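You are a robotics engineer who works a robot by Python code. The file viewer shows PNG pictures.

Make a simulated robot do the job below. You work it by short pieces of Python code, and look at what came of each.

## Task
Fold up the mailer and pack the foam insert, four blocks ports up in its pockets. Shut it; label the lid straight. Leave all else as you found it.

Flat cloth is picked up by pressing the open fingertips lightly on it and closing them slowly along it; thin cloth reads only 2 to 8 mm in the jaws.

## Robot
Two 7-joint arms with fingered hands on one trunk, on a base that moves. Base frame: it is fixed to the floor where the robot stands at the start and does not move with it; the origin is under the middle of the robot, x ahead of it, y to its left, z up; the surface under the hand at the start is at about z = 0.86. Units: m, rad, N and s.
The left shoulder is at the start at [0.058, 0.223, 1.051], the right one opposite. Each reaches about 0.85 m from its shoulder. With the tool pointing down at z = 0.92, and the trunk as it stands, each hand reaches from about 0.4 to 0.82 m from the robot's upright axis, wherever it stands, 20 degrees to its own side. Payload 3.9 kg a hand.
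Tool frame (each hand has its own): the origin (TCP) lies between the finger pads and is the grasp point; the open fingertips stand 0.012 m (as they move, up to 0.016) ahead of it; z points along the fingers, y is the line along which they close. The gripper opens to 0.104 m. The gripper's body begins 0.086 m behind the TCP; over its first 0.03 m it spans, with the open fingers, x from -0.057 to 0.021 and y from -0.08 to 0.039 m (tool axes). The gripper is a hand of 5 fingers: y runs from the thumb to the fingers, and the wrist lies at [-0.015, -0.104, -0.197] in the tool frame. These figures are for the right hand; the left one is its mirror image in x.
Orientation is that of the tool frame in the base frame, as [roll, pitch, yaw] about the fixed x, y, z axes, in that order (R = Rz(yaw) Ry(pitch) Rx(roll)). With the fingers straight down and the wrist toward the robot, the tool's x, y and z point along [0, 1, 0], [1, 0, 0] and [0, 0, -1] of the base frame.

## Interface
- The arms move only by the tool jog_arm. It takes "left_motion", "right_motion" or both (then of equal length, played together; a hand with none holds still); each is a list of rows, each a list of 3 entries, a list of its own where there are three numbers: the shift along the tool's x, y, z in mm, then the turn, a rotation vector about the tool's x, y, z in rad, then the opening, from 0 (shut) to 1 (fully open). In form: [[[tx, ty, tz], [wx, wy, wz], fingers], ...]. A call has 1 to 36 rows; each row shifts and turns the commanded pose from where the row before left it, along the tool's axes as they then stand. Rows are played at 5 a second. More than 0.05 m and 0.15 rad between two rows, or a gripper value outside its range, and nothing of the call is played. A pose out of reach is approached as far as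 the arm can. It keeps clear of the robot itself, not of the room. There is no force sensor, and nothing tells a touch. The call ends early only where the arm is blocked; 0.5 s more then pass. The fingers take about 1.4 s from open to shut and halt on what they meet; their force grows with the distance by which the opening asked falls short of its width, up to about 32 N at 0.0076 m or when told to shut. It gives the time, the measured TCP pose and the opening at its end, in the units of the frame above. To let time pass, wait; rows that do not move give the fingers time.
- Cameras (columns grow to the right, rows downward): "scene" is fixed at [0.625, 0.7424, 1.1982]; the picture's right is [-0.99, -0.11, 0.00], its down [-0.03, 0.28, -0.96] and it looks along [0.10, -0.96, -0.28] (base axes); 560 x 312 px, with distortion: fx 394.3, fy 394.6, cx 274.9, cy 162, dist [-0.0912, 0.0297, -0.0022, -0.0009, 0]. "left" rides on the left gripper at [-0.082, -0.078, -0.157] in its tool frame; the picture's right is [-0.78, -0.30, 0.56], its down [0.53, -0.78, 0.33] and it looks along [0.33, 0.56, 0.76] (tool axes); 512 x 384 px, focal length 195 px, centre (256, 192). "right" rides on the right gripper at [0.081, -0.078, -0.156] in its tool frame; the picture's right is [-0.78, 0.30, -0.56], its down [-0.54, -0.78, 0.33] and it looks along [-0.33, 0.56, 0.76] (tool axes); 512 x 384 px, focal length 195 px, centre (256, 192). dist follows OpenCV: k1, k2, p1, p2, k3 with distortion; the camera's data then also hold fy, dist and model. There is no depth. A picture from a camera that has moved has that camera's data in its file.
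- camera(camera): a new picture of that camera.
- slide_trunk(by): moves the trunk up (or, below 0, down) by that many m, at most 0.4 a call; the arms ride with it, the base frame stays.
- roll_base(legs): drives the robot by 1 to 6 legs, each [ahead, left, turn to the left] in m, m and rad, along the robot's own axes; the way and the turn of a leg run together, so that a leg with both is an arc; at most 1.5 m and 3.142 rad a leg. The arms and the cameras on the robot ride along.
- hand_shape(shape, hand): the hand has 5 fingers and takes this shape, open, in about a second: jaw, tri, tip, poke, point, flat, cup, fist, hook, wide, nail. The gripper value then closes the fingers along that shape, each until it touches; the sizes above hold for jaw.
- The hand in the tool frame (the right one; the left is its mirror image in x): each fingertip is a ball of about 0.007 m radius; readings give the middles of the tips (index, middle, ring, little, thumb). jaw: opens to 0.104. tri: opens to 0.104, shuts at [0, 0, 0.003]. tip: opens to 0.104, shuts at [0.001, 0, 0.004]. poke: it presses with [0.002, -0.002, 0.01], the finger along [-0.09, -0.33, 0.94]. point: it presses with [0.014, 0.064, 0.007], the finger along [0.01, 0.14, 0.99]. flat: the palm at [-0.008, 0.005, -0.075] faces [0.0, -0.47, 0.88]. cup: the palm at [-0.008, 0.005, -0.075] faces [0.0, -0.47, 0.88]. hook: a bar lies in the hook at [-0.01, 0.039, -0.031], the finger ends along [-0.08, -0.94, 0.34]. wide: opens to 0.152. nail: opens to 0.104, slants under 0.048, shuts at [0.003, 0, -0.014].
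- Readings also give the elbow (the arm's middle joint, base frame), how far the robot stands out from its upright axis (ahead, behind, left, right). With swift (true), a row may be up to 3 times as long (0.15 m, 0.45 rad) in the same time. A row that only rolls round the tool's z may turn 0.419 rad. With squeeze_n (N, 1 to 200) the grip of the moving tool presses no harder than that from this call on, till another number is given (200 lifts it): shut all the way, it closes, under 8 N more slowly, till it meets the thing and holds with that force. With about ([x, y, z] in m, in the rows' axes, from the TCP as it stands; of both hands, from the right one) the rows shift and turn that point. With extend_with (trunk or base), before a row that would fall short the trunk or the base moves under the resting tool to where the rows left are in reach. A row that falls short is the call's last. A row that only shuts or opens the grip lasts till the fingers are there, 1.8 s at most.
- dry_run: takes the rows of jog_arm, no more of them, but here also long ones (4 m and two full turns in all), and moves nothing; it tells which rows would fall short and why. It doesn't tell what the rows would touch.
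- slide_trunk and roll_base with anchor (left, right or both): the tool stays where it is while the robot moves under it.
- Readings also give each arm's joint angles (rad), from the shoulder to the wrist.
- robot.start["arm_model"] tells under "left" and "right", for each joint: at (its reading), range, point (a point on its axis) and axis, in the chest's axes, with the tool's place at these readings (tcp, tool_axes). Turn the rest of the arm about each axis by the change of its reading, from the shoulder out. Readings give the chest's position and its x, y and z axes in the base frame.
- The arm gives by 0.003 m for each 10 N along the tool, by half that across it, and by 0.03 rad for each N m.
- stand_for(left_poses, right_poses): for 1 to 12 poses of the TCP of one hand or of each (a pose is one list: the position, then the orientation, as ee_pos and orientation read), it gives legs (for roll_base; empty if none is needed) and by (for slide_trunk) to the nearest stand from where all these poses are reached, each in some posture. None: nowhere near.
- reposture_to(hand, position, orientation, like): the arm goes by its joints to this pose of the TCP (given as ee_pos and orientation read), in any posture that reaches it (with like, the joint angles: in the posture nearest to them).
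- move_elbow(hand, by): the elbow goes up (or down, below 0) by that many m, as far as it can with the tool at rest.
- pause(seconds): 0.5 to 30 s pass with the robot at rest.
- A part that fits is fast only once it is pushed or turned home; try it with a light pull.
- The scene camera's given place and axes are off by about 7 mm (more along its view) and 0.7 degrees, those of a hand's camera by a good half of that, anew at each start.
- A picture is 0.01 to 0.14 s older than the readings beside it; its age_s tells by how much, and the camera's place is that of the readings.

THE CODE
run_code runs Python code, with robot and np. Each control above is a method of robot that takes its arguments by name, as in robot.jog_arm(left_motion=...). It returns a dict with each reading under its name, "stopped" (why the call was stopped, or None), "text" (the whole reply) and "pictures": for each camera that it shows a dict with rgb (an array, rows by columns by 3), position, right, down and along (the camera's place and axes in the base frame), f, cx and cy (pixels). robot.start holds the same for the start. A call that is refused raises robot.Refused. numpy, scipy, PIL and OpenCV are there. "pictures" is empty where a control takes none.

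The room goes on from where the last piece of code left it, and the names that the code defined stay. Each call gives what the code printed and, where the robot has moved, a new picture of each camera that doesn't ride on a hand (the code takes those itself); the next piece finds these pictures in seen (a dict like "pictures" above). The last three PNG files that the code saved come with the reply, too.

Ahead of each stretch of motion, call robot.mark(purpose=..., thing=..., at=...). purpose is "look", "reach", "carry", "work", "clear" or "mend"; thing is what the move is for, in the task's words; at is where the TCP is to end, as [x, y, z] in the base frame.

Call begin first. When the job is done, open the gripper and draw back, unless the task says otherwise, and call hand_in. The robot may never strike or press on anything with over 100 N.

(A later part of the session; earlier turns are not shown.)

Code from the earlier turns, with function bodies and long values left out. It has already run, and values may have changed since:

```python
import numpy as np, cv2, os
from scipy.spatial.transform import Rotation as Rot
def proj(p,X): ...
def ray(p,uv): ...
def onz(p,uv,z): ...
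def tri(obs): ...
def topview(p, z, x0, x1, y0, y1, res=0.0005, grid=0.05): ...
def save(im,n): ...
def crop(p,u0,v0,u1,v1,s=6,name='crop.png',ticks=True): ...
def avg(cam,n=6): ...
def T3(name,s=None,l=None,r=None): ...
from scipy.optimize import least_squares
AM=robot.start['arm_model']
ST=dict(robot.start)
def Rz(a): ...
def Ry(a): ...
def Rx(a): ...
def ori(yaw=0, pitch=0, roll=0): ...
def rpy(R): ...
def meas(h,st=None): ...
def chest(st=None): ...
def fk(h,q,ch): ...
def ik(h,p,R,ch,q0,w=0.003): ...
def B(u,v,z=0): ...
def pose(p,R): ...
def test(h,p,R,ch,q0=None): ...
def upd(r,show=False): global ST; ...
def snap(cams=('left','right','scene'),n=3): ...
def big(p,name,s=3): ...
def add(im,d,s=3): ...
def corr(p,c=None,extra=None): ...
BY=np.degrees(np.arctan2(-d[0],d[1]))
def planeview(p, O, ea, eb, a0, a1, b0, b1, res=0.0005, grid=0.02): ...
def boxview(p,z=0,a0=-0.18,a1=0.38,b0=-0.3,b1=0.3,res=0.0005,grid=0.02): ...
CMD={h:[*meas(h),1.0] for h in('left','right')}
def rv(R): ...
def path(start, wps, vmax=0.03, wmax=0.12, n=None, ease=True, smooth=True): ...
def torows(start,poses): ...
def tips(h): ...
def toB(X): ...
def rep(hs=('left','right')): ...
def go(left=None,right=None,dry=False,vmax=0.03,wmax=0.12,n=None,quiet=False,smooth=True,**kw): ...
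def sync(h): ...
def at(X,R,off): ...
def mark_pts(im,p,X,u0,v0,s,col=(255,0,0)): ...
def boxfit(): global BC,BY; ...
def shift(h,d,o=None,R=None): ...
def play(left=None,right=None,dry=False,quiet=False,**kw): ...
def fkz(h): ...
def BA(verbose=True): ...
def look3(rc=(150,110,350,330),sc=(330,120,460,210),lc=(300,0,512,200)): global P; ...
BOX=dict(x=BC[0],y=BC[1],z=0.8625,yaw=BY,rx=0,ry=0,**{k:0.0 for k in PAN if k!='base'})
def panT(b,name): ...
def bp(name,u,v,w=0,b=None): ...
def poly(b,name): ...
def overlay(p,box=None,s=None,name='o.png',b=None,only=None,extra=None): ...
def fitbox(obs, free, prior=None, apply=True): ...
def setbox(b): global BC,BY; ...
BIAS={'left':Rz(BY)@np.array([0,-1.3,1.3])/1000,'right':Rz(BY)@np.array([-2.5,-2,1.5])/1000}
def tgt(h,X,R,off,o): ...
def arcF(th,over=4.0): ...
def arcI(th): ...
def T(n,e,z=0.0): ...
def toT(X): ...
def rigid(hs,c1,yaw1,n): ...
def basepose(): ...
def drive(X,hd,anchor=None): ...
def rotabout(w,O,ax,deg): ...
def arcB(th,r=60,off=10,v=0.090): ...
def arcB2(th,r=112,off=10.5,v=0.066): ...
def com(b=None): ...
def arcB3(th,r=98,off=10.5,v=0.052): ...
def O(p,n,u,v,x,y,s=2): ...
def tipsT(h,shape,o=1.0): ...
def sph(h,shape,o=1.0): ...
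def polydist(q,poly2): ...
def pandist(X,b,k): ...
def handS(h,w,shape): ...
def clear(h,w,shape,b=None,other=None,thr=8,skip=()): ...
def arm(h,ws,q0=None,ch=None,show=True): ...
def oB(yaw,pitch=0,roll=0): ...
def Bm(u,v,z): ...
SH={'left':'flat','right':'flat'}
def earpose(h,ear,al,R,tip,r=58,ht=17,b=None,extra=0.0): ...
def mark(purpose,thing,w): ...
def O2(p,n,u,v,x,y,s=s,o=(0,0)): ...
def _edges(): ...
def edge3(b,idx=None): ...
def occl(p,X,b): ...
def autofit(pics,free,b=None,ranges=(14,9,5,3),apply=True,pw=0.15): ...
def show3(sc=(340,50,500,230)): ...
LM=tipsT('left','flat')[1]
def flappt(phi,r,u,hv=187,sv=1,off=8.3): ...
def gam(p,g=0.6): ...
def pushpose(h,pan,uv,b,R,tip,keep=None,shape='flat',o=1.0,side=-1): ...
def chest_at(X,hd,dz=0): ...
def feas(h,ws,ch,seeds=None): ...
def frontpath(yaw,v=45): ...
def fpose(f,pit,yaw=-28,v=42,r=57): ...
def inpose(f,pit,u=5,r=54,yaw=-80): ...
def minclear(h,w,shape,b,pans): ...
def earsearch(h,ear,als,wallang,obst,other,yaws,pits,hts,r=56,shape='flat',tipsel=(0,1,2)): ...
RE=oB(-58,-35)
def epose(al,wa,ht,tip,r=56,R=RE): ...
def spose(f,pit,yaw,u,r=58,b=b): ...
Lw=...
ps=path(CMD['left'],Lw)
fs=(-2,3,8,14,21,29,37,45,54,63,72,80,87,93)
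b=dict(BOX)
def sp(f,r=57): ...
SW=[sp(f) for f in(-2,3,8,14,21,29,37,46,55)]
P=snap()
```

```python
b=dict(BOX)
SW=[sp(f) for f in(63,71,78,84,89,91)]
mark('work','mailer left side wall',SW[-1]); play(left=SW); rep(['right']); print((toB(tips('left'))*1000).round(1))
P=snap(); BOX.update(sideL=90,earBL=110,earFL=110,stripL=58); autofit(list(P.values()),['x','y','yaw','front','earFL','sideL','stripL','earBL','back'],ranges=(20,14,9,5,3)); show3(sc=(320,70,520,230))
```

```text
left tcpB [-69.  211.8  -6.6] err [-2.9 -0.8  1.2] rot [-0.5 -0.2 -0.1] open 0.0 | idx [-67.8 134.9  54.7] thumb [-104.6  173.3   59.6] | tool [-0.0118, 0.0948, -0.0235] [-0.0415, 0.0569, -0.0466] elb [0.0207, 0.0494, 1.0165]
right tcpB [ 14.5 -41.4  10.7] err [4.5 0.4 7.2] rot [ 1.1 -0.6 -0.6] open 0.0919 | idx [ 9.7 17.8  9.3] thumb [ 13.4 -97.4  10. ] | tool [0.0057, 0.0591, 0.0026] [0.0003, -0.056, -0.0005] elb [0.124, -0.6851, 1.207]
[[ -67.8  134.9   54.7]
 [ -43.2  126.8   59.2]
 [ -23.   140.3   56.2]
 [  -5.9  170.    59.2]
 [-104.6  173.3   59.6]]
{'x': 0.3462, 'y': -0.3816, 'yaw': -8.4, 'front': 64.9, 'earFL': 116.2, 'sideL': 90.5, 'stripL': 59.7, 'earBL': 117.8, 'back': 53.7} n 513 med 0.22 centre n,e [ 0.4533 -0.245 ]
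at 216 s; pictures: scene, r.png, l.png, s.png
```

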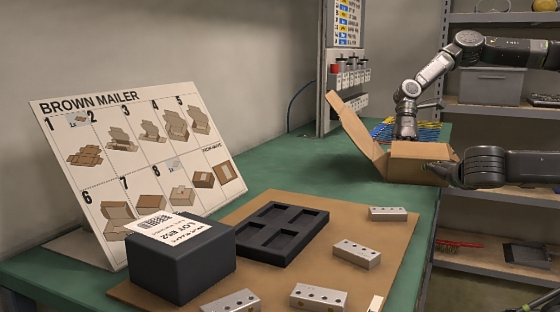

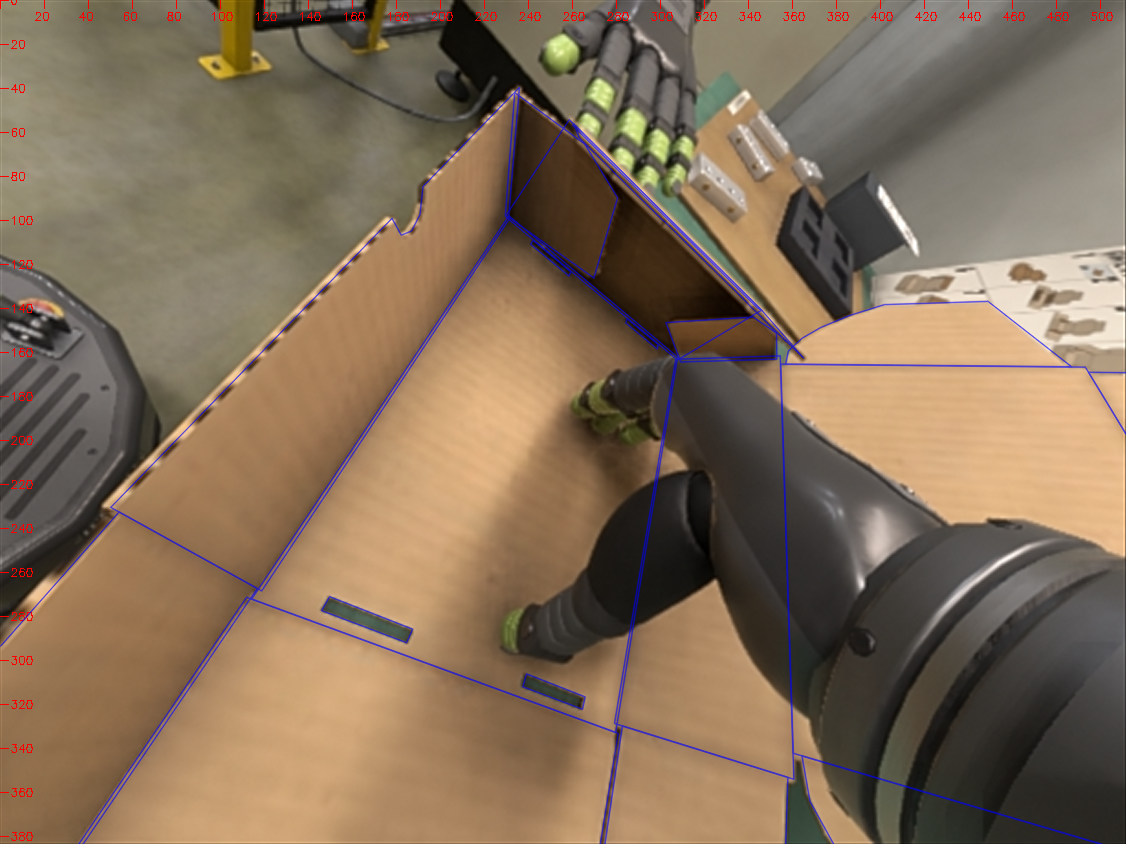

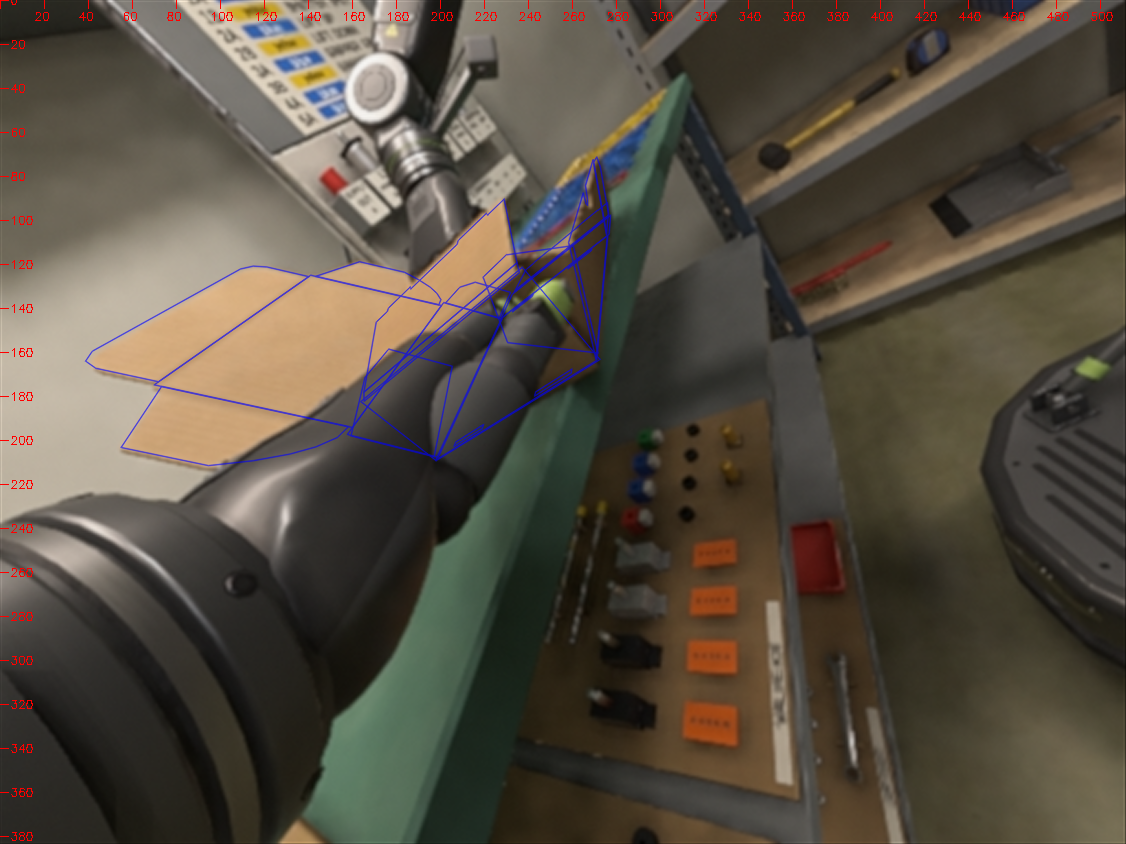

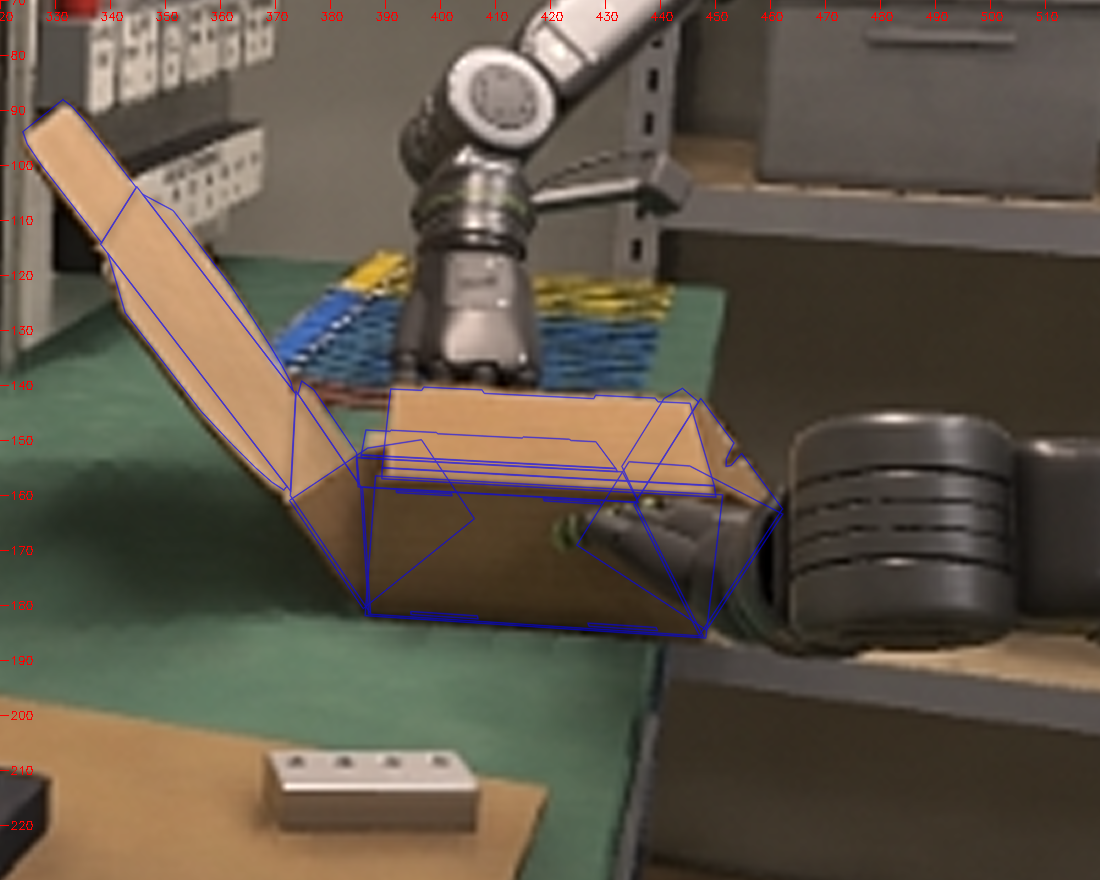

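```python
b=dict(BOX,sideL=46,stripL=62,earFL=92,earBL=88)
def jaw(h,Tv,Fv,u0,yaw=None,o=None):
    # thumb tip and fingertip centres in the (|v|,z) plane -> pose
    sv=1 if h=='left' else -1; d=np.array(Fv,float)-Tv; L=np.hypot(*d); pit=np.degrees(np.arctan2(d[1],-d[0])); oo=float(np.clip((L-15)/104,0,1)) if o is None else o
    R=oB(-90*sv if yaw is None else yaw,pit); return tgt(h,Bm(u0,sv*Tv[0],Tv[1]),R,tipsT(h,'jaw',oo)[4],oo)
def jawp(h,Tv,pit,o,u0):
    sv=1 if h=='left' else -1; return tgt(h,Bm(u0,sv*Tv[0],Tv[1]),oB(-90*sv,pit),tipsT(h,'jaw',o)[4],o)
Lw=[sp(75),sp(58),sp(42),tgt('left',Bm(-45,205,60),oB(-80,33),LM,1.0),jawp('left',(312,80),30,1.0,-20)]
ps=path(CMD['left'],Lw)
for w in ps: print((toB(w[0]+BIAS['left']+w[1]@LM)*1000).round(),clear('left',w,'flat',b))
print(clear('left',ps[-1],'jaw',b,thr=40))
def wallgrip(h,wall,ang,v,ht,o,b=None):
    b=dict(b or BOX); b[wall]=ang; su=-1 if wall=='front' else 1
    return tgt(h,bp(wall,su*(76.5+ht),v,-1.25,b),oB(0,-su*(90-ang)),[0,0,0.003],o)
G0=wallgrip('right','front',65,-48,46,0.42)
Rw=[(CMD['right'][0]+[0,0,0.03],CMD['right'][1],1.0),tgt('right',Bm(-30,-45,85),oB(55,8),[0,0,0],0.75),wallgrip('right','front',65,-48,100,0.45),G0]
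pr_=path(CMD['right'],Rw)
for w in pr_: print(clear('right',w,'jaw',b),end=' ')
play(left=ps,right=[tuple(CMD['right'])]*6+pr_+[wallgrip('right','front',91,-48,46,0.4)],dry=True)
```

```text
[-41. 132.  54.] ['sideL:ring 0', 'stripL:idx -5', 'inL:idx -7']
[-42. 145.  50.] ['sideL:idx -5', 'stripL:mid -6', 'inL:mid -3']
[-47. 156.  42.] ['sideL:idxT -7', 'stripL:mid -2', 'inL:mid 6']
[-52. 162.  32.] ['sideL:midT 1']
[-54. 172.  33.] ['sideL:midT 7']
[-49. 195.  47.] []
[-44. 205.  63.] []
[-36. 205.  82.] []
[-28. 203. 103.] []
[-21. 199. 127.] []
[-15. 191. 155.] []
[-10. 183. 175.] []
[ -9. 179. 182.] []
[]
['base:midT -3', 'table:midT -1'] [] [] [] [] [] [] [] [] [] [] ['front:thT 6'] [] [] [] [] [] [] [] [] [] 28 rows: ['left hand would fall short: row 12, 13, 14, 15, 16, 17, 18, 19, 20, 21, 22, 23, 24, 25, 26, 27, 28 (row 12: the arm is stretched; short by 0.023 m and 0.035 rad; the last pose is in reach with the trunk moved by -0.05 m; with extend_with the robot looks for a place from which the rows are in reach)', 'right hand would fall short: row 14, 15, 16, 17, 18, 19, 20, 21, 22, 23, 24, 25, 26, 27, 28 (row 14: joint 3 at its end (1 is at the shoulder); short by 0.004 m and 0.035 rad; another posture of the arm reaches the last pose; with extend_with the robot looks for a place from which the rows are in reach)']
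at 217 s; pictures: scene
```

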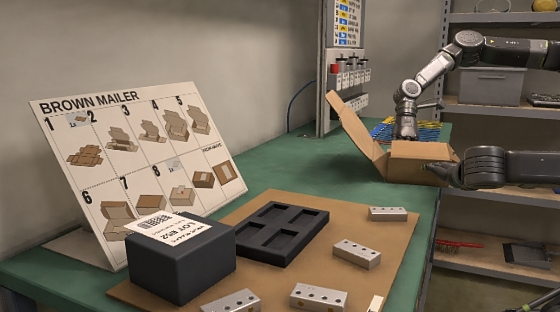

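```python
print('base in box frame',(toB(np.r_[basepose()[:2],0])*1000).round(),np.degrees(basepose()[2])-BY)
def winggrip(ang,o,ht=112,v=-136,tilt=0,b=None):
    b=dict(b or BOX,back=ang,lid=0); Rp,t=panT(b,'lid'); up=Rp[:,0]; y=-Rp[:,2]; z=Rp[:,1]*np.cos(np.radians(tilt))+up*np.sin(np.radians(tilt))
    R=np.stack([np.cross(y,z),y,z],1); return tgt('right',bp('wingR',76.5+ht,v,-1.25,b),R,[0,0,0.003],o)
LW=[jawp('left',(312,80),30,1.0,-20),jawp('left',(185,32),35,1.0,-12),jawp('left',(128,48),42,0.75,-12),jaw('left',(128,48),(60,78),-12),jaw('left',(128,35),(91,29),-12),jaw('left',(128,32),(104,30),-12)]
RWf=[wallgrip('right','front',65,-48,100,0.45),G0,wallgrip('right','front',91,-48,46,0.1)]
RWb=[winggrip(52,0.5),winggrip(70,0.1),winggrip(90,0.1)]
print(clear('right',RWb[0],'jaw',b,thr=20),clear('right',RWb[2],'jaw',dict(b,back=90,lid=0),thr=20))
seedR=[np.array([0.3,0.6,-0.6,1.8,1.2,-1.2,0.5]),np.array([0.8,0.8,-1.0,2.0,0.8,-1.5,1.0]),np.array([0.3,0.5,-0.3,1.5,0.0,-0.5,0.0])]
for u,v,hd,dz in [(-470,0,0,0),(-470,0,5,0),(-490,-20,8,0),(-470,0,5,-0.05)]:
    ch=chest_at(Bm(u,v,0),BY+hd,dz)
    a,c,d=feas('left',LW,ch),feas('right',RWf,ch,seedR),feas('right',RWb,ch,seedR)
    print((u,v,hd,dz),np.round(a[0],2),np.round(c[0],2),np.round(d[0],2),c[1][0][0].round(2),d[1][0][0].round(2))
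```

```text
base in box frame [-547.  -61. -862.] 8.83522667208368
['table:lit 15'] ['earBR:litT 7', 'wingR:idxT 4']
(-470, 0, 0, 0) [ 0.   -0.52] [ 0.   -0.02] [ 0.   -0.73] [-0.12 -0.24 -0.7   2.48 -0.74 -1.4   0.2 ] [ 0.74  0.41 -0.31  1.15  1.54 -1.09  1.01]
(-470, 0, 5, 0) [ 0.   -0.47] [ 6.   -0.02] [ 0.   -0.79] [ 0.45  0.28 -1.07  2.49 -0.54 -1.96  0.88] [ 0.64  0.51 -0.25  1.25  1.56 -1.07  1.06]
(-490, -20, 8, 0) [ 0.   -0.36] [ 0.   -0.02] [ 0.   -0.79] [-0.11 -0.27 -0.64  2.46 -0.82 -1.41  0.24] [ 0.65  0.52 -0.24  1.23  1.54 -1.04  1.07]
(-470, 0, 5, -0.05) [ 0.   -0.44] [14.   -0.02] [ 0.   -0.85] [ 1.83  0.28 -1.92  2.49  0.72 -1.99  2.27] [ 0.7   0.56 -0.26  1.34  1.54 -1.1   1.19]
at 217 s; pictures: none, as the robot has not moved
```

```python
RWf=[wallgrip('right','front',68,-18,95,0.45),wallgrip('right','front',68,-18,46,0.42),wallgrip('right','front',91,-18,46,0.1)]
for u,v,hd,dz in [(-500,-20,0,0),(-500,-20,4,0),(-515,-20,4,0),(-500,-40,4,0),(-500,-20,4,0.04)]:
    ch=chest_at(Bm(u,v,0),BY+hd,dz)
    a,c,d=feas('left',LW,ch),feas('right',RWf,ch,seedR),feas('right',RWb,ch,seedR)
    print((u,v,hd,dz),np.round(a[0],2),np.round(c[0],2),np.round(d[0],2),c[1][0][0].round(2),c[1][2][0].round(2),a[1][0][0].round(2),d[1][0][0].round(2))
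```

```text
(-500, -20, 0, 0) [ 0.   -0.42] [ 0.   -0.07] [ 0.   -0.68] [ 0.63  0.14 -1.1   2.26 -0.34 -1.91  0.96] [ 0.68  0.06 -0.85  1.97  0.06 -1.93  0.87] [ 0.93  0.89 -0.65  1.15  2.22 -1.59 -1.43] [ 0.84  0.33 -0.33  0.97  1.52 -1.08  0.95]
(-500, -20, 4, 0) [ 0.   -0.38] [ 0.   -0.04] [ 0.   -0.74] [ 0.61  0.18 -1.08  2.3  -0.36 -1.95  0.97] [ 0.66  0.12 -0.81  2.02  0.06 -1.97  0.89] [ 1.02  0.78 -0.7   1.06  2.17 -1.63 -1.44] [ 0.77  0.42 -0.29  1.08  1.53 -1.06  1.  ]
(-515, -20, 4, 0) [ 0.   -0.35] [ 0.   -0.07] [ 0.   -0.72] [ 0.63  0.19 -1.05  2.27 -0.33 -1.92  0.97] [ 0.69  0.12 -0.8   1.98  0.08 -1.93  0.88] [ 1.07  0.73 -0.71  0.96  2.15 -1.66 -1.47] [ 0.82  0.39 -0.29  0.98  1.54 -1.07  0.95]
(-500, -40, 4, 0) [ 0.   -0.33] [ 0.   -0.04] [ 0.   -0.72] [ 0.65  0.14 -1.12  2.25 -0.37 -1.97  1.  ] [ 0.68  0.07 -0.84  1.98  0.04 -1.96  0.91] [ 1.04  0.78 -0.7   1.    2.17 -1.68 -1.48] [ 0.77  0.4  -0.32  1.1   1.51 -1.03  1.03]
(-500, -20, 4, 0.04) [ 0.   -0.39] [ 0.   -0.15] [ 0.   -0.69] [ 0.47  0.21 -1.07  2.25 -0.46 -1.81  0.97] [ 0.56  0.13 -0.81  1.99 -0.01 -1.85  0.87] [ 0.97  0.75 -0.71  1.01  2.15 -1.62 -1.53] [ 0.74  0.38 -0.27  0.98  1.55 -1.05  0.87]
at 217 s; pictures: none, as the robot has not moved
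```

```python
JH=tgt('left',Bm(-48,262,112),oB(-74,30),[0,0,0],1.0)
Lw=[sp(75),sp(58),sp(42),tgt('left',Bm(-48,208,60),oB(-76,33),LM,1.0),JH]
ps=path(CMD['left'],Lw)
Rp=[tuple(CMD['right'])]*6+path(CMD['right'],[(CMD['right'][0]+[0,0,0.03],CMD['right'][1],1.0),tgt('right',Bm(-25,-45,115),oB(65,6),[0,0,0],0.6)],n=8)
r=play(left=ps,right=Rp,dry=True)
if 'every row' in r['text']:
    mark('clear','mailer left side wall',ps[-1]); play(left=ps,right=Rp)
    mark('reach','mailer left side wall',ps[-1]); drive(Bm(-500,-20,0),BY+2,anchor='both')
    upd(robot.hand_shape(shape='jaw',hand='left')); SH['left']='jaw'; rep()
    print(ST['left_joint angles'],ST['right_joint angles'],ST['chest position'])
    P=snap(); BOX.update(sideL=46,stripL=62,earFL=92,earBL=88); autofit(list(P.values()),['x','y','yaw','front','earFL','sideL','stripL','earBL','back'],ranges=(20,14,9,5,3)); show3(sc=(320,70,520,230))
```

```text
14 rows: ['every row is in reach']
left tcpB [-47. 263. 112.] err [-1.4 -1.8  1.9] rot [ 0.   0.1 -0.1] open 0.0 | idx [-39.  192.1 179.7] thumb [-79.7 226.6 180.8] | tool [-0.0118, 0.0948, -0.0235] [-0.0415, 0.0569, -0.0466] elb [0.0255, 0.075, 1.0568]
right tcpB [-25.4 -46.  115.7] err [-0.4 -1.   0.7] rot [0.1 0.  0.1] open 0.0624 | idx [-13.9  -9.4 115.3] thumb [-42.2 -80.4 108.7] | tool [0.0051, 0.0378, 0.0044] [0.0008, -0.0388, 0.0029] elb [0.0715, -0.7067, 1.3402]
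base n,e,hd [-0.0354 -0.3632] -6.5 []
left tcpB [-46.8 263.8 111.5] err [ 2.   1.8 -1. ] rot [0. 0. 0.] open 0.0974 | idx [-38.2 211.2 138.5] thumb [-66.6 305.2  80.4] | tool [-0.0063, 0.0593, 0.0033] [-0.0075, -0.0547, 0.0042] elb [0.0359, 0.1558, 1.0581]
right tcpB [-25.5 -46.3 115.5] err [-0.1  0.3 -0.3] rot [0.1 0.1 0. ] open 0.0625 | idx [-14.1  -9.6 114.9] thumb [-42.4 -80.7 108.7] | tool [0.0051, 0.0378, 0.0044] [0.0008, -0.0388, 0.0029] elb [0.0802, -0.7045, 1.3472]
[0.688, 1.075, -0.545, 1.538, 2.248, -1.206, -1.237] [2.241, 0.403, -2.506, 1.829, -0.4, 0.176, 2.398] [-0.173, -0.3293, 1.1792]
{'x': 0.3456, 'y': -0.3815, 'yaw': -8.5, 'front': 65.5, 'earFL': 94.3, 'sideL': 46.8, 'stripL': 65.5, 'earBL': 87.2, 'back': 53.5} n 601 med 0.31 centre n,e [ 0.4527 -0.2451]
at 225 s; pictures: scene, r.png, l.png, s.png
```

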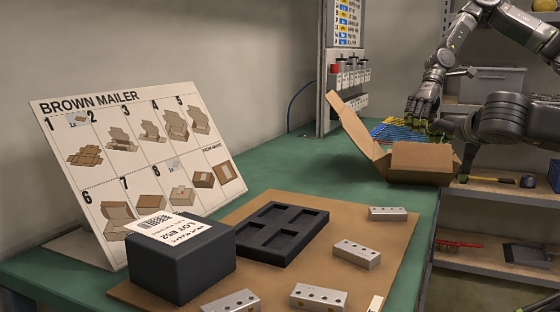

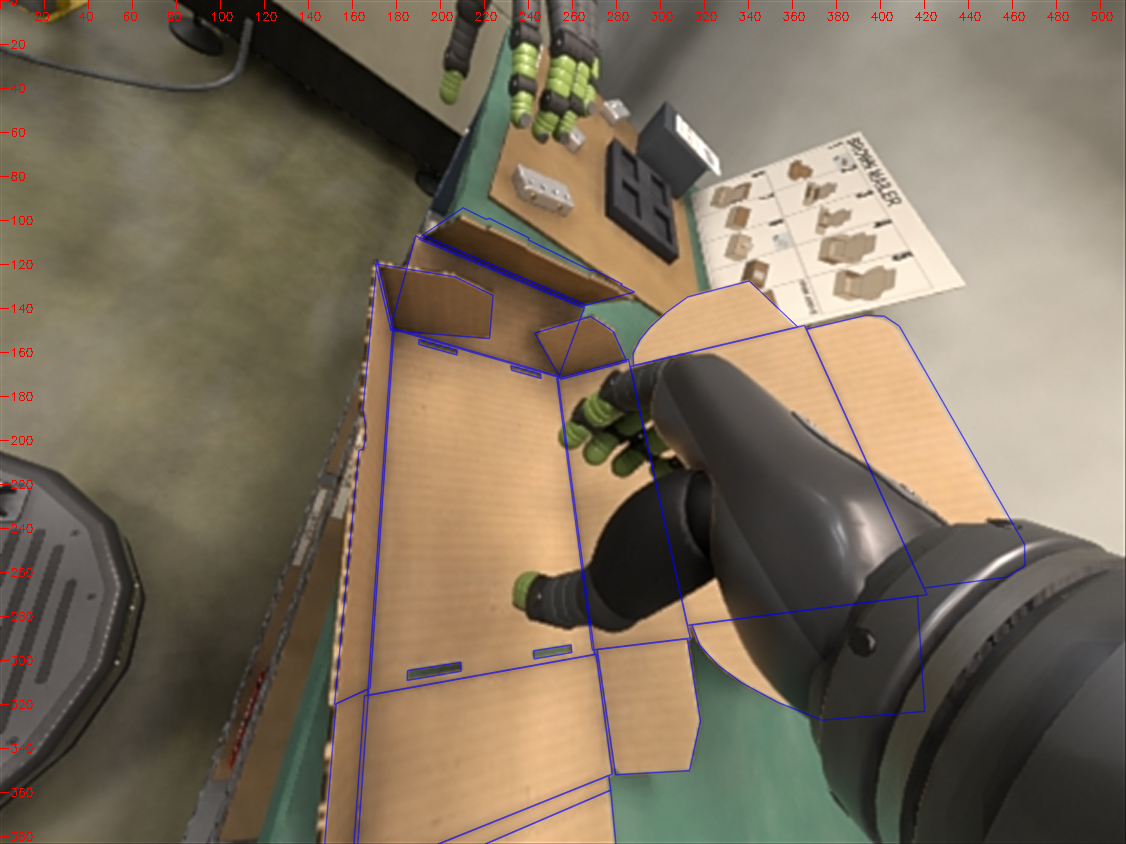

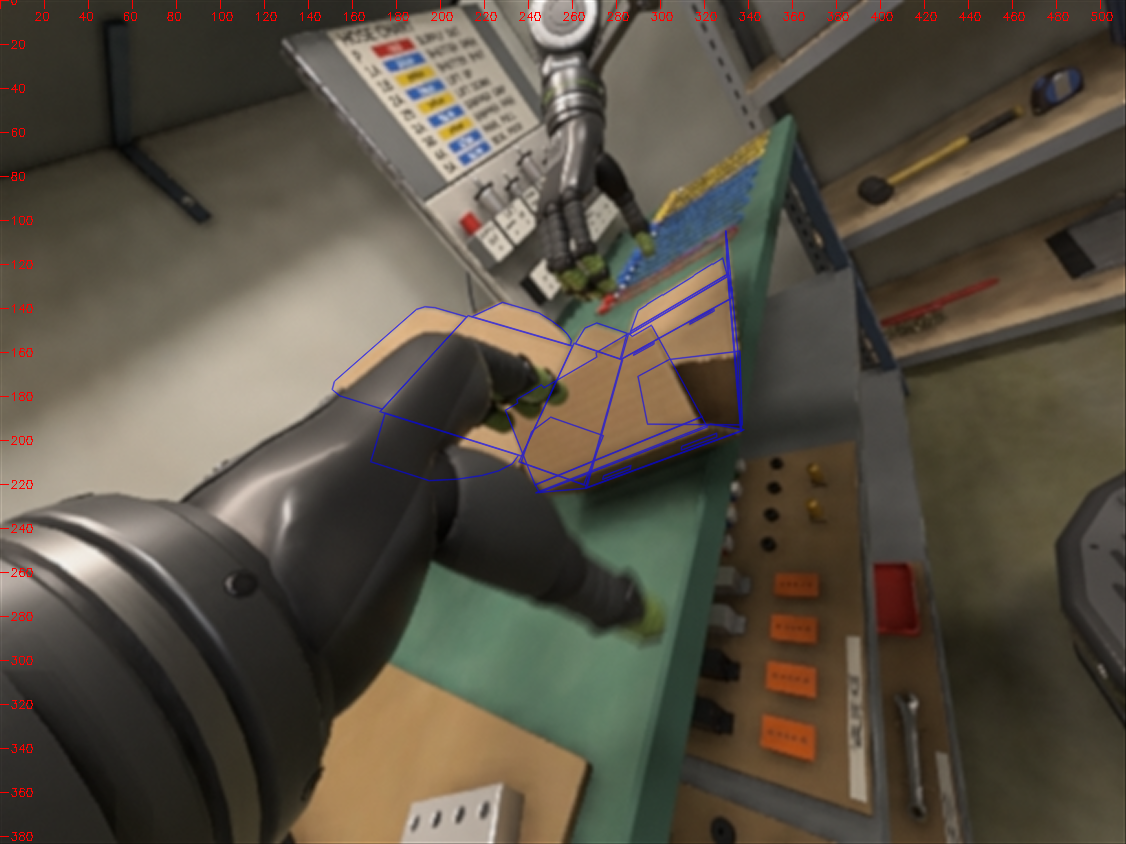

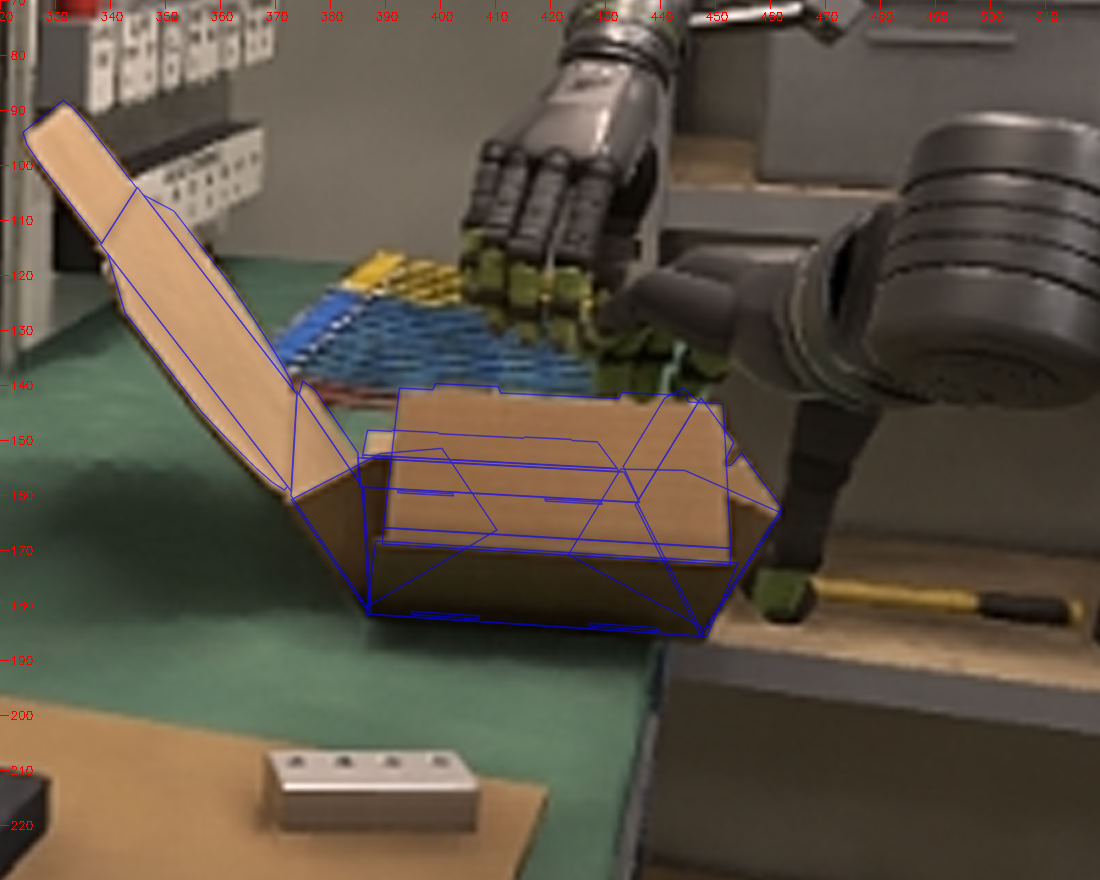

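```python
def jpath(h,w,like,shape,b=None,other=None):
    q0=np.array(ST[h+'_joint angles']); q1,ep,er=ik(h,w[0],w[1],chest(),np.array(like)); print('target q',q1.round(2),round(ep*1000,1))
    for s in np.linspace(0,1,11):
        p,R,J=fk(h,q0+(q1-q0)*s,chest()); print(round(s,1),(toB(p)*1000).round(),'elb',(toB(J[3])*1000).round(),clear(h,(p,R,CMD[h][2]),shape,b,other,thr=30))
    return q1
def repost(h,w,like):
    r=upd(robot.reposture_to(hand=h,position=[float(x) for x in w[0]],orientation=[float(x) for x in Rot.from_matrix(w[1]).as_euler('xyz')],like=[float(x) for x in like]))
    sync(h); BIAS[h]=np.zeros(3); rep([h]); print(ST[h+'_joint angles'],[l for l in r['text'].split('\n') if not l.startswith(('time','left_','right_','trunk','robot x','stands','chest')) and 'joints allow a turn' not in l])
WH=wallgrip('right','front',68,-18,112,0.6)
q1=jpath('right',WH,[0.63,0.16,-1.1,2.28,-0.35,-1.93,0.96],'jaw',other=('left',CMD['left'],'jaw'))
```

```text
target q [ 0.61  0.11 -1.06  2.32 -0.4  -1.99  0.88] 0.0
0.0 [-27. -47. 116.] elb [-216. -355.  485.] []
0.1 [-51.  28. 100.] elb [-189. -343.  444.] []
0.2 [-78.  93. 102.] elb [-170. -332.  400.] ['front:thT 19', 'inL:midT -2']
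0.3 [-103.  142.  119.] elb [-158. -320.  352.] ['front:thT 23', 'earFL:thT 24']
0.4 [-118.  172.  145.] elb [-153. -310.  303.] []
0.5 [-122.  181.  172.] elb [-157. -299.  254.] []
0.6 [-115.  169.  191.] elb [-169. -290.  205.] []
0.7 [-103.  139.  195.] elb [-189. -281.  159.] []
0.8 [-94.  94. 180.] elb [-216. -273.  116.] []
0.9 [-97.  39. 149.] elb [-250. -265.   78.] []
1.0 [-120.  -18.  105.] elb [-289. -258.   46.] []
at 225 s; pictures: none, as the robot has not moved
```

```python
def ikE(h,p,R,ch,q0,ez,w=0.003):
    rg=np.array(AM[h]['range']); lo,hi=rg[:,0]+0.02,rg[:,1]-0.02; q0=np.clip(q0,lo+1e-3,hi-1e-3)
    def f(q):
        a,b_,J=fk(h,q,ch); return np.r_[a-p,0.2*Rot.from_matrix(b_@R.T).as_rotvec(),0.1*(J[3][2]-ez),w*(q-q0)]
    s=least_squares(f,q0,bounds=(lo,hi)); return s.x,np.linalg.norm(f(s.x)[:6])
W1=tgt('right',Bm(-60,-35,115),oB(35,10),[0,0,0],0.6)
o=arm('right',path(CMD['right'],[W1]))
q=o[-1][0]
for ez in np.arange(o[-1][3][3][2],1.0,-0.05):
    q,e=ikE('right',W1[0],W1[1],chest(),q,ez); print(round(ez,2),q.round(2),round(e*1000,1))
_=arm('right',path(W1,[WH,wallgrip('right','front',68,-18,46,0.42),wallgrip('right','front',91,-18,46,0.1)]),q)
go(right=[W1],dry=True)
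```

```text
right [ 2.27  0.37 -2.54  1.86 -0.37  0.11  2.44] err 0.0 0.0 elbB [-218. -347.  494.] wrB [ -74. -163.  301.]
right [ 2.28  0.37 -2.55  1.9  -0.84  0.06  2.98] err 2.9 2.3 elbB [-221. -347.  497.] wrB [ -84. -161.  300.]
right [ 2.28  0.38 -2.55  1.9  -0.77  0.06  2.98] err 8.1 6.8 elbB [-221. -349.  497.] wrB [ -85. -162.  300.]
right [ 2.28  0.39 -2.55  1.91 -0.7   0.04  2.98] err 13.0 11.4 elbB [-221. -351.  496.] wrB [ -86. -164.  298.]
right [ 2.28  0.39 -2.55  1.92 -0.64  0.02  2.98] err 17.7 15.9 elbB [-221. -353.  494.] wrB [ -89. -166.  296.]
right [ 2.27  0.4  -2.55  1.92 -0.6   0.01  2.98] err 19.9 18.1 elbB [-221. -355.  493.] wrB [ -90. -167.  294.]
right [ 2.27  0.4  -2.55  1.92 -0.6   0.01  2.98] err 19.9 18.1 elbB [-221. -355.  493.] wrB [ -90. -167.  294.]
1.36 [ 2.27  0.4  -2.55  1.92 -0.6   0.01  2.98] 66.1
1.31 [ 2.27  0.4  -2.55  1.92 -0.6   0.01  2.98] 66.1
1.26 [ 2.27  0.4  -2.55  1.92 -0.61  0.    2.98] 66.1
1.21 [ 2.27  0.4  -2.55  1.92 -0.61  0.    2.98] 66.1
1.16 [ 1.57  0.67 -1.62  2.15  0.79 -1.07  1.11] 0.3
1.11 [ 1.32  0.66 -1.34  2.15  0.77 -1.21  0.95] 0.0
1.06 [ 1.13  0.6  -1.12  2.15  0.72 -1.34  0.81] 0.0
1.01 [ 0.94  0.5  -0.91  2.15  0.66 -1.46  0.65] 0.0
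right [ 0.94  0.5  -0.92  2.18  0.63 -1.49  0.69] err 0.0 0.0 elbB [-231. -381.  143.] wrB [-172. -123.  290.]
right [ 0.9   0.42 -1.    2.31  0.37 -1.68  0.9 ] err 0.0 0.0 elbB [-233. -358.  125.] wrB [-226.  -98.  281.]
right [ 0.87  0.31 -1.13  2.36  0.08 -1.9   1.08] err 0.0 0.0 elbB [-232. -322.  109.] wrB [-269.  -65.  266.]
right [ 0.61  0.11 -1.06  2.32 -0.39 -1.99  0.89] err 0.1 0.0 elbB [-288. -259.   47.] wrB [-290.  -33.  249.]
right [ 0.53  0.2  -1.09  2.2  -0.4  -1.77  1.  ] err 0.0 0.0 elbB [-312. -290.   35.] wrB [-268.  -33.  190.]
right [ 0.58  0.14 -0.94  2.12 -0.17 -1.85  0.91] err 0.0 0.0 elbB [-294. -269.   43.] wrB [-222.  -33.  219.]
right [ 0.64  0.07 -0.82  2.02  0.   -1.95  0.85] err 0.0 0.0 elbB [-278. -249.   54.] wrB [-182.  -33.  244.]
right [ 0.65  0.06 -0.8   2.    0.02 -1.96  0.84] err 0.0 0.0 elbB [-275. -246.   56.] wrB [-177.  -33.  247.]
6 rows: ['right hand would fall short: row 2, 3, 4, 5, 6 (row 2: joint 3, 7 at its end (1 is at the shoulder); short by 0.004 m and 0.052 rad; another posture of the arm reaches the last pose; with extend_with the robot looks for a place from which the rows are in reach)']
at 227 s; pictures: scene
```

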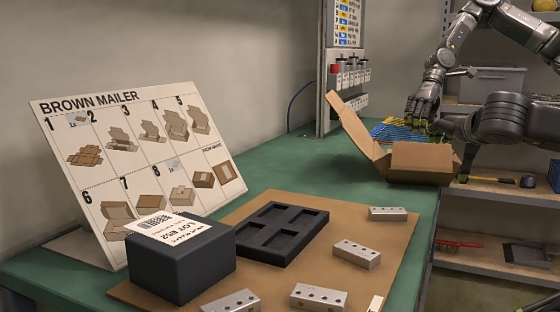

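```python
def selfmotion(h,w,q,dz,step=0.006):
    ch=chest(); out=[]
    for _ in range(2000):
        p0,R0,J0=fk(h,q,ch); Jm=np.zeros((6,7)); dE=np.zeros(7)
        for i in range(7):
            qq=q.copy(); qq[i]+=1e-5; p,R,J=fk(h,qq,ch); Jm[:,i]=np.r_[p-p0,rv(R@R0.T)]/1e-5; dE[i]=(J[3][2]-J0[3][2])/1e-5
        n=np.linalg.svd(Jm)[2][-1]; n=n*np.sign(n@dE)*np.sign(dz)
        q=q+n*0.03+np.linalg.pinv(Jm)@np.r_[w[0]-p0,rv(w[1]@R0.T)]; out.append((q.copy(),J0[3][2]))
        if abs(J0[3][2]-out[0][1])>abs(dz): break
    return out
o=selfmotion('right',CMD['right'],np.array(ST['right_joint angles']),-0.3)
for q,z in o[::max(1,len(o)//14)]: print(round(z,3),q.round(2))
```

```text
1.347 [ 2.23  0.4  -2.5   1.82 -0.42  0.19  2.42]
1.34 [ 2.22  0.43 -2.47  1.82 -0.58  0.2   2.55]
1.334 [ 2.19  0.45 -2.43  1.82 -0.73  0.22  2.68]
1.325 [ 2.16  0.48 -2.38  1.82 -0.88  0.25  2.81]
1.313 [ 2.12  0.52 -2.32  1.82 -1.03  0.3   2.92]
1.298 [ 2.07  0.56 -2.24  1.82 -1.17  0.36  3.02]
1.278 [ 1.99  0.6  -2.13  1.82 -1.29  0.43  3.09]
1.255 [ 1.9   0.64 -2.01  1.82 -1.39  0.52  3.13]
1.23 [ 1.81  0.67 -1.88  1.82 -1.48  0.61  3.16]
1.204 [ 1.7   0.69 -1.74  1.82 -1.55  0.7   3.17]
1.178 [ 1.59  0.7  -1.6   1.82 -1.61  0.79  3.17]
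1.152 [ 1.48  0.7  -1.45  1.82 -1.67  0.88  3.16]
1.126 [ 1.37  0.68 -1.31  1.82 -1.73  0.97  3.14]
1.1 [ 1.27  0.65 -1.17  1.82 -1.78  1.07  3.12]
1.073 [ 1.17  0.61 -1.03  1.82 -1.84  1.16  3.1 ]
1.047 [ 1.07  0.56 -0.9   1.82 -1.9   1.26  3.06]
at 227 s; pictures: none, as the robot has not moved
```

```python
for yaw,pit in[(65,-14),(72,-14),(58,-14)]:
    W1=tgt('right',Bm(-60,-40,115),oB(yaw,pit),[0,0,0],0.6)
    o=arm('right',path(CMD['right'],[W1],wmax=0.04),show=False); print(yaw,pit,o[-1][0].round(2),round(o[-1][1]*1000,1))
    s=selfmotion('right',W1,o[-1][0],-0.3); print('  ',s[-1][0].round(2),round(s[-1][1],3))
    go(right=[W1],dry=True)
print(); q1=jpath('right',CMD['right'],[1.2,0.62,-1.1,1.82,1.3,-1.1,0.0],'jaw',other=('left',CMD['left'],'jaw'))
```

```text
65 -14 [ 2.35  0.14 -2.55  1.76 -0.53  0.45  2.76] 0.0
   [ 1.24  0.41 -1.05  1.76 -1.89  1.58  3.23] 1.083
4 rows: ['every row is in reach']
72 -14 [ 2.33  0.14 -2.55  1.73 -0.42  0.49  2.55] 0.0
   [ 1.24  0.4  -1.04  1.73 -1.85  1.58  3.09] 1.082
5 rows: ['every row is in reach']
58 -14 [ 2.36  0.14 -2.55  1.78 -0.64  0.42  2.98] 0.2
   [ 1.26  0.42 -1.07  1.78 -1.92  1.57  3.37] 1.087
5 rows: ['every row is in reach']

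target q [ 1.21  0.63 -1.1   1.82  1.33 -1.12 -0.03] 0.0
0.0 [-27. -47. 116.] elb [-216. -355.  485.] []
0.1 [-22.   7. 133.] elb [-202. -360.  458.] []
0.2 [-11.  43. 153.] elb [-191. -365.  431.] []
0.3 [  4.  62. 170.] elb [-184. -370.  403.] []
0.4 [ 20.  65. 180.] elb [-179. -375.  375.] []
0.5 [ 33.  56. 180.] elb [-178. -381.  347.] []
0.6 [ 39.  40. 172.] elb [-179. -388.  319.] []
0.7 [ 36.  20. 157.] elb [-183. -394.  293.] []
0.8 [ 23.  -3. 140.] elb [-190. -401.  267.] []
0.9 [  2. -25. 126.] elb [-200. -409.  242.] []
1.0 [-25. -47. 116.] elb [-212. -416.  219.] []
at 231 s; pictures: scene
```

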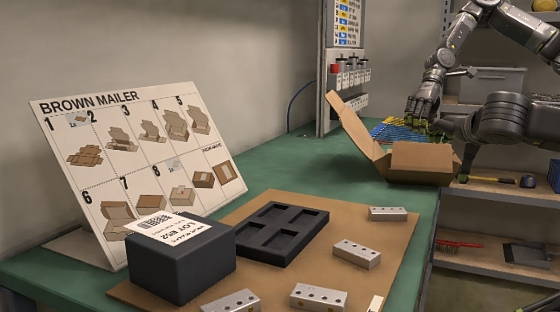

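```python
for (u,v,z),yaw,pit in[((-85,-60,125),40,14),((-100,-70,125),25,16)]:
    W1=tgt('right',Bm(u,v,z),oB(yaw,pit),[0,0,0],0.6)
    q1=jpath('right',W1,[1.15,0.62,-1.15,2.1,0.75,-1.3,0.7],'jaw',other=('left',CMD['left'],'jaw'))
```

```text
target q [ 1.09  0.76 -1.08  2.29  0.76 -1.22  0.75] 0.0
0.0 [-27. -47. 116.] elb [-216. -355.  485.] []
0.1 [-43.   8. 122.] elb [-201. -364.  454.] []
0.2 [-53.  47. 137.] elb [-191. -372.  422.] []
0.3 [-57.  70. 153.] elb [-185. -381.  391.] []
0.4 [-55.  78. 167.] elb [-183. -390.  359.] []
0.5 [-52.  74. 175.] elb [-185. -400.  328.] []
0.6 [-48.  59. 176.] elb [-191. -410.  298.] []
0.7 [-48.  36. 170.] elb [-200. -420.  270.] []
0.8 [-54.   8. 158.] elb [-213. -430.  244.] []
0.9 [-66. -25. 142.] elb [-228. -440.  221.] []
1.0 [-85. -60. 125.] elb [-246. -451.  200.] []
target q [ 1.04  0.69 -1.1   2.42  0.5  -1.5   1.04] 0.0
0.0 [-27. -47. 116.] elb [-216. -355.  485.] []
0.1 [-46.  11. 119.] elb [-200. -362.  453.] []
0.2 [-60.  53. 133.] elb [-189. -368.  420.] []
0.3 [-67.  79. 149.] elb [-182. -375.  387.] []
0.4 [-69.  88. 164.] elb [-179. -382.  354.] []
0.5 [-67.  84. 174.] elb [-180. -390.  321.] []
0.6 [-65.  68. 177.] elb [-185. -398.  289.] []
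0.7 [-65.  43. 172.] elb [-195. -407.  259.] []
0.8 [-70.  10. 160.] elb [-207. -415.  231.] []
0.9 [-81. -28. 144.] elb [-223. -424.  205.] []
1.0 [-100.  -70.  125.] elb [-242. -433.  181.] []
at 231 s; pictures: none, as the robot has not moved
```

```python
W1=tgt('right',Bm(-85,-60,125),oB(40,14),[0,0,0],0.6)
mark('reach','mailer front wall',wallgrip('right','front',66,-18,46,0.42))
repost('right',W1,[1.09,0.76,-1.08,2.29,0.76,-1.22,0.75])
BIAS['left']=meas('left')[0]-CMD['left'][0]
Rw=[wallgrip('right','front',67,-20,100,0.45),wallgrip('right','front',66,-18,46,0.4)]
b=dict(BOX)
Lw=[jawp('left',(215,88),32,1.0,-16),jawp('left',(186,60),35,1.0,-12),jawp('left',(182,32),36,1.0,-12)]
pl_,pr_=path(CMD['left'],Lw,n=11),path(CMD['right'],Rw,n=11)
for a,c in zip(pl_,pr_): print(clear('left',a,'jaw',b,('right',c,'jaw')),clear('right',c,'jaw',b))
play(left=pl_,right=pr_+[wallgrip('right','front',91,-18,46,0.1)],dry=True)
```

```text
right tcpB [-85.5 -59.9 125.5] err [0. 0. 0.] rot [0. 0. 0.] open 0.0626 | idx [-59.9 -31.8 130.4] thumb [-114.4  -83.   113.2] | tool [0.0051, 0.0378, 0.0044] [0.0008, -0.0388, 0.0029] elb [0.0372, -0.7924, 1.0656]
[1.094, 0.759, -1.101, 2.299, 0.749, -1.218, 0.77] []
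[] []
[] []
[] []
[] []
[] []
[] []
[] []
[] []
[] []
[] []
[] []
12 rows: ['every row is in reach']
at 234 s; pictures: scene
```

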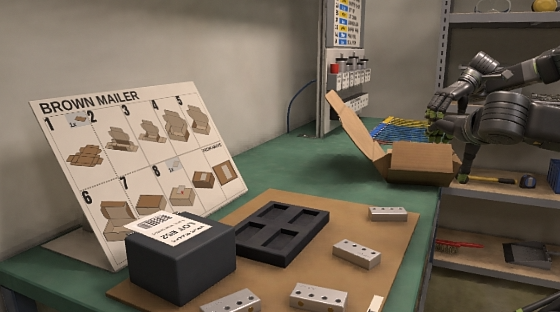

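```python
play(left=pl_,right=pr_)
for h in CMD: BIAS[h]=meas(h)[0]-CMD[h][0]
P=snap(); autofit(list(P.values()),['x','y','yaw','front','earFL','sideL','stripL','earBL','back']); show3(sc=(320,70,520,230)); rep()
print(ST['left_fingertips'],ST['right_fingertips'])
```

```text
left tcpB [-13.1 133.9  67.5] err [ 0.6  0.8 -2.3] rot [ 0.2 -0.  -0.3] open 0.0958 | idx [-19.2  84.8  98.9] thumb [-11.9 181.7  31.2] | tool [-0.0058, 0.0582, 0.0032] [0.001, -0.06, 0.0015] elb [0.1149, 0.0545, 1.0079]
right tcpB [-97.4 -17.4  43.6] err [-1.   0.6  0.1] rot [0.2 0.3 0.2] open 0.042 | idx [-70.2 -11.   50.6] thumb [-122.5  -16.8   29.4] | tool [0.0063, 0.0278, 0.0045] [0.0006, -0.0287, 0.0029] elb [0.0098, -0.6379, 0.9072]
{'x': 0.3462, 'y': -0.3784, 'yaw': -8.6, 'front': 65.4, 'earFL': 96.2, 'sideL': 48.9, 'stripL': 69.2, 'earBL': 86.7, 'back': 53.2} n 424 med 0.38 centre n,e [ 0.4523 -0.2419]
left tcpB [-13.7 130.6  67.5] err [ 0.6  0.8 -2.3] rot [ 0.2 -0.  -0.3] open 0.0958 | idx [-19.6  81.6  98.9] thumb [-12.6 178.4  31.2] | tool [-0.0058, 0.0582, 0.0032] [0.001, -0.06, 0.0015] elb [0.1149, 0.0545, 1.0079]
right tcpB [-97.5 -20.8  43.6] err [-1.   0.6  0.1] rot [0.2 0.3 0.2] open 0.042 | idx [-70.3 -14.4  50.6] thumb [-122.7  -20.3   29.4] | tool [0.0063, 0.0278, 0.0045] [0.0006, -0.0287, 0.0029] elb [0.0098, -0.6379, 0.9072]
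[[-0.0058, 0.0582, 0.0032], [0.0103, 0.0596, 0.0044], [0.0279, 0.0603, 0.0004], [0.0431, 0.0566, -0.019], [0.001, -0.06, 0.0015]] [[0.0063, 0.0278, 0.0045], [-0.0107, 0.0278, 0.0041], [-0.0269, 0.0276, 0.0015], [-0.0424, 0.0301, -0.0126], [0.0006, -0.0287, 0.0029]]
at 239 s; pictures: scene, r.png, l.png, s.png
```

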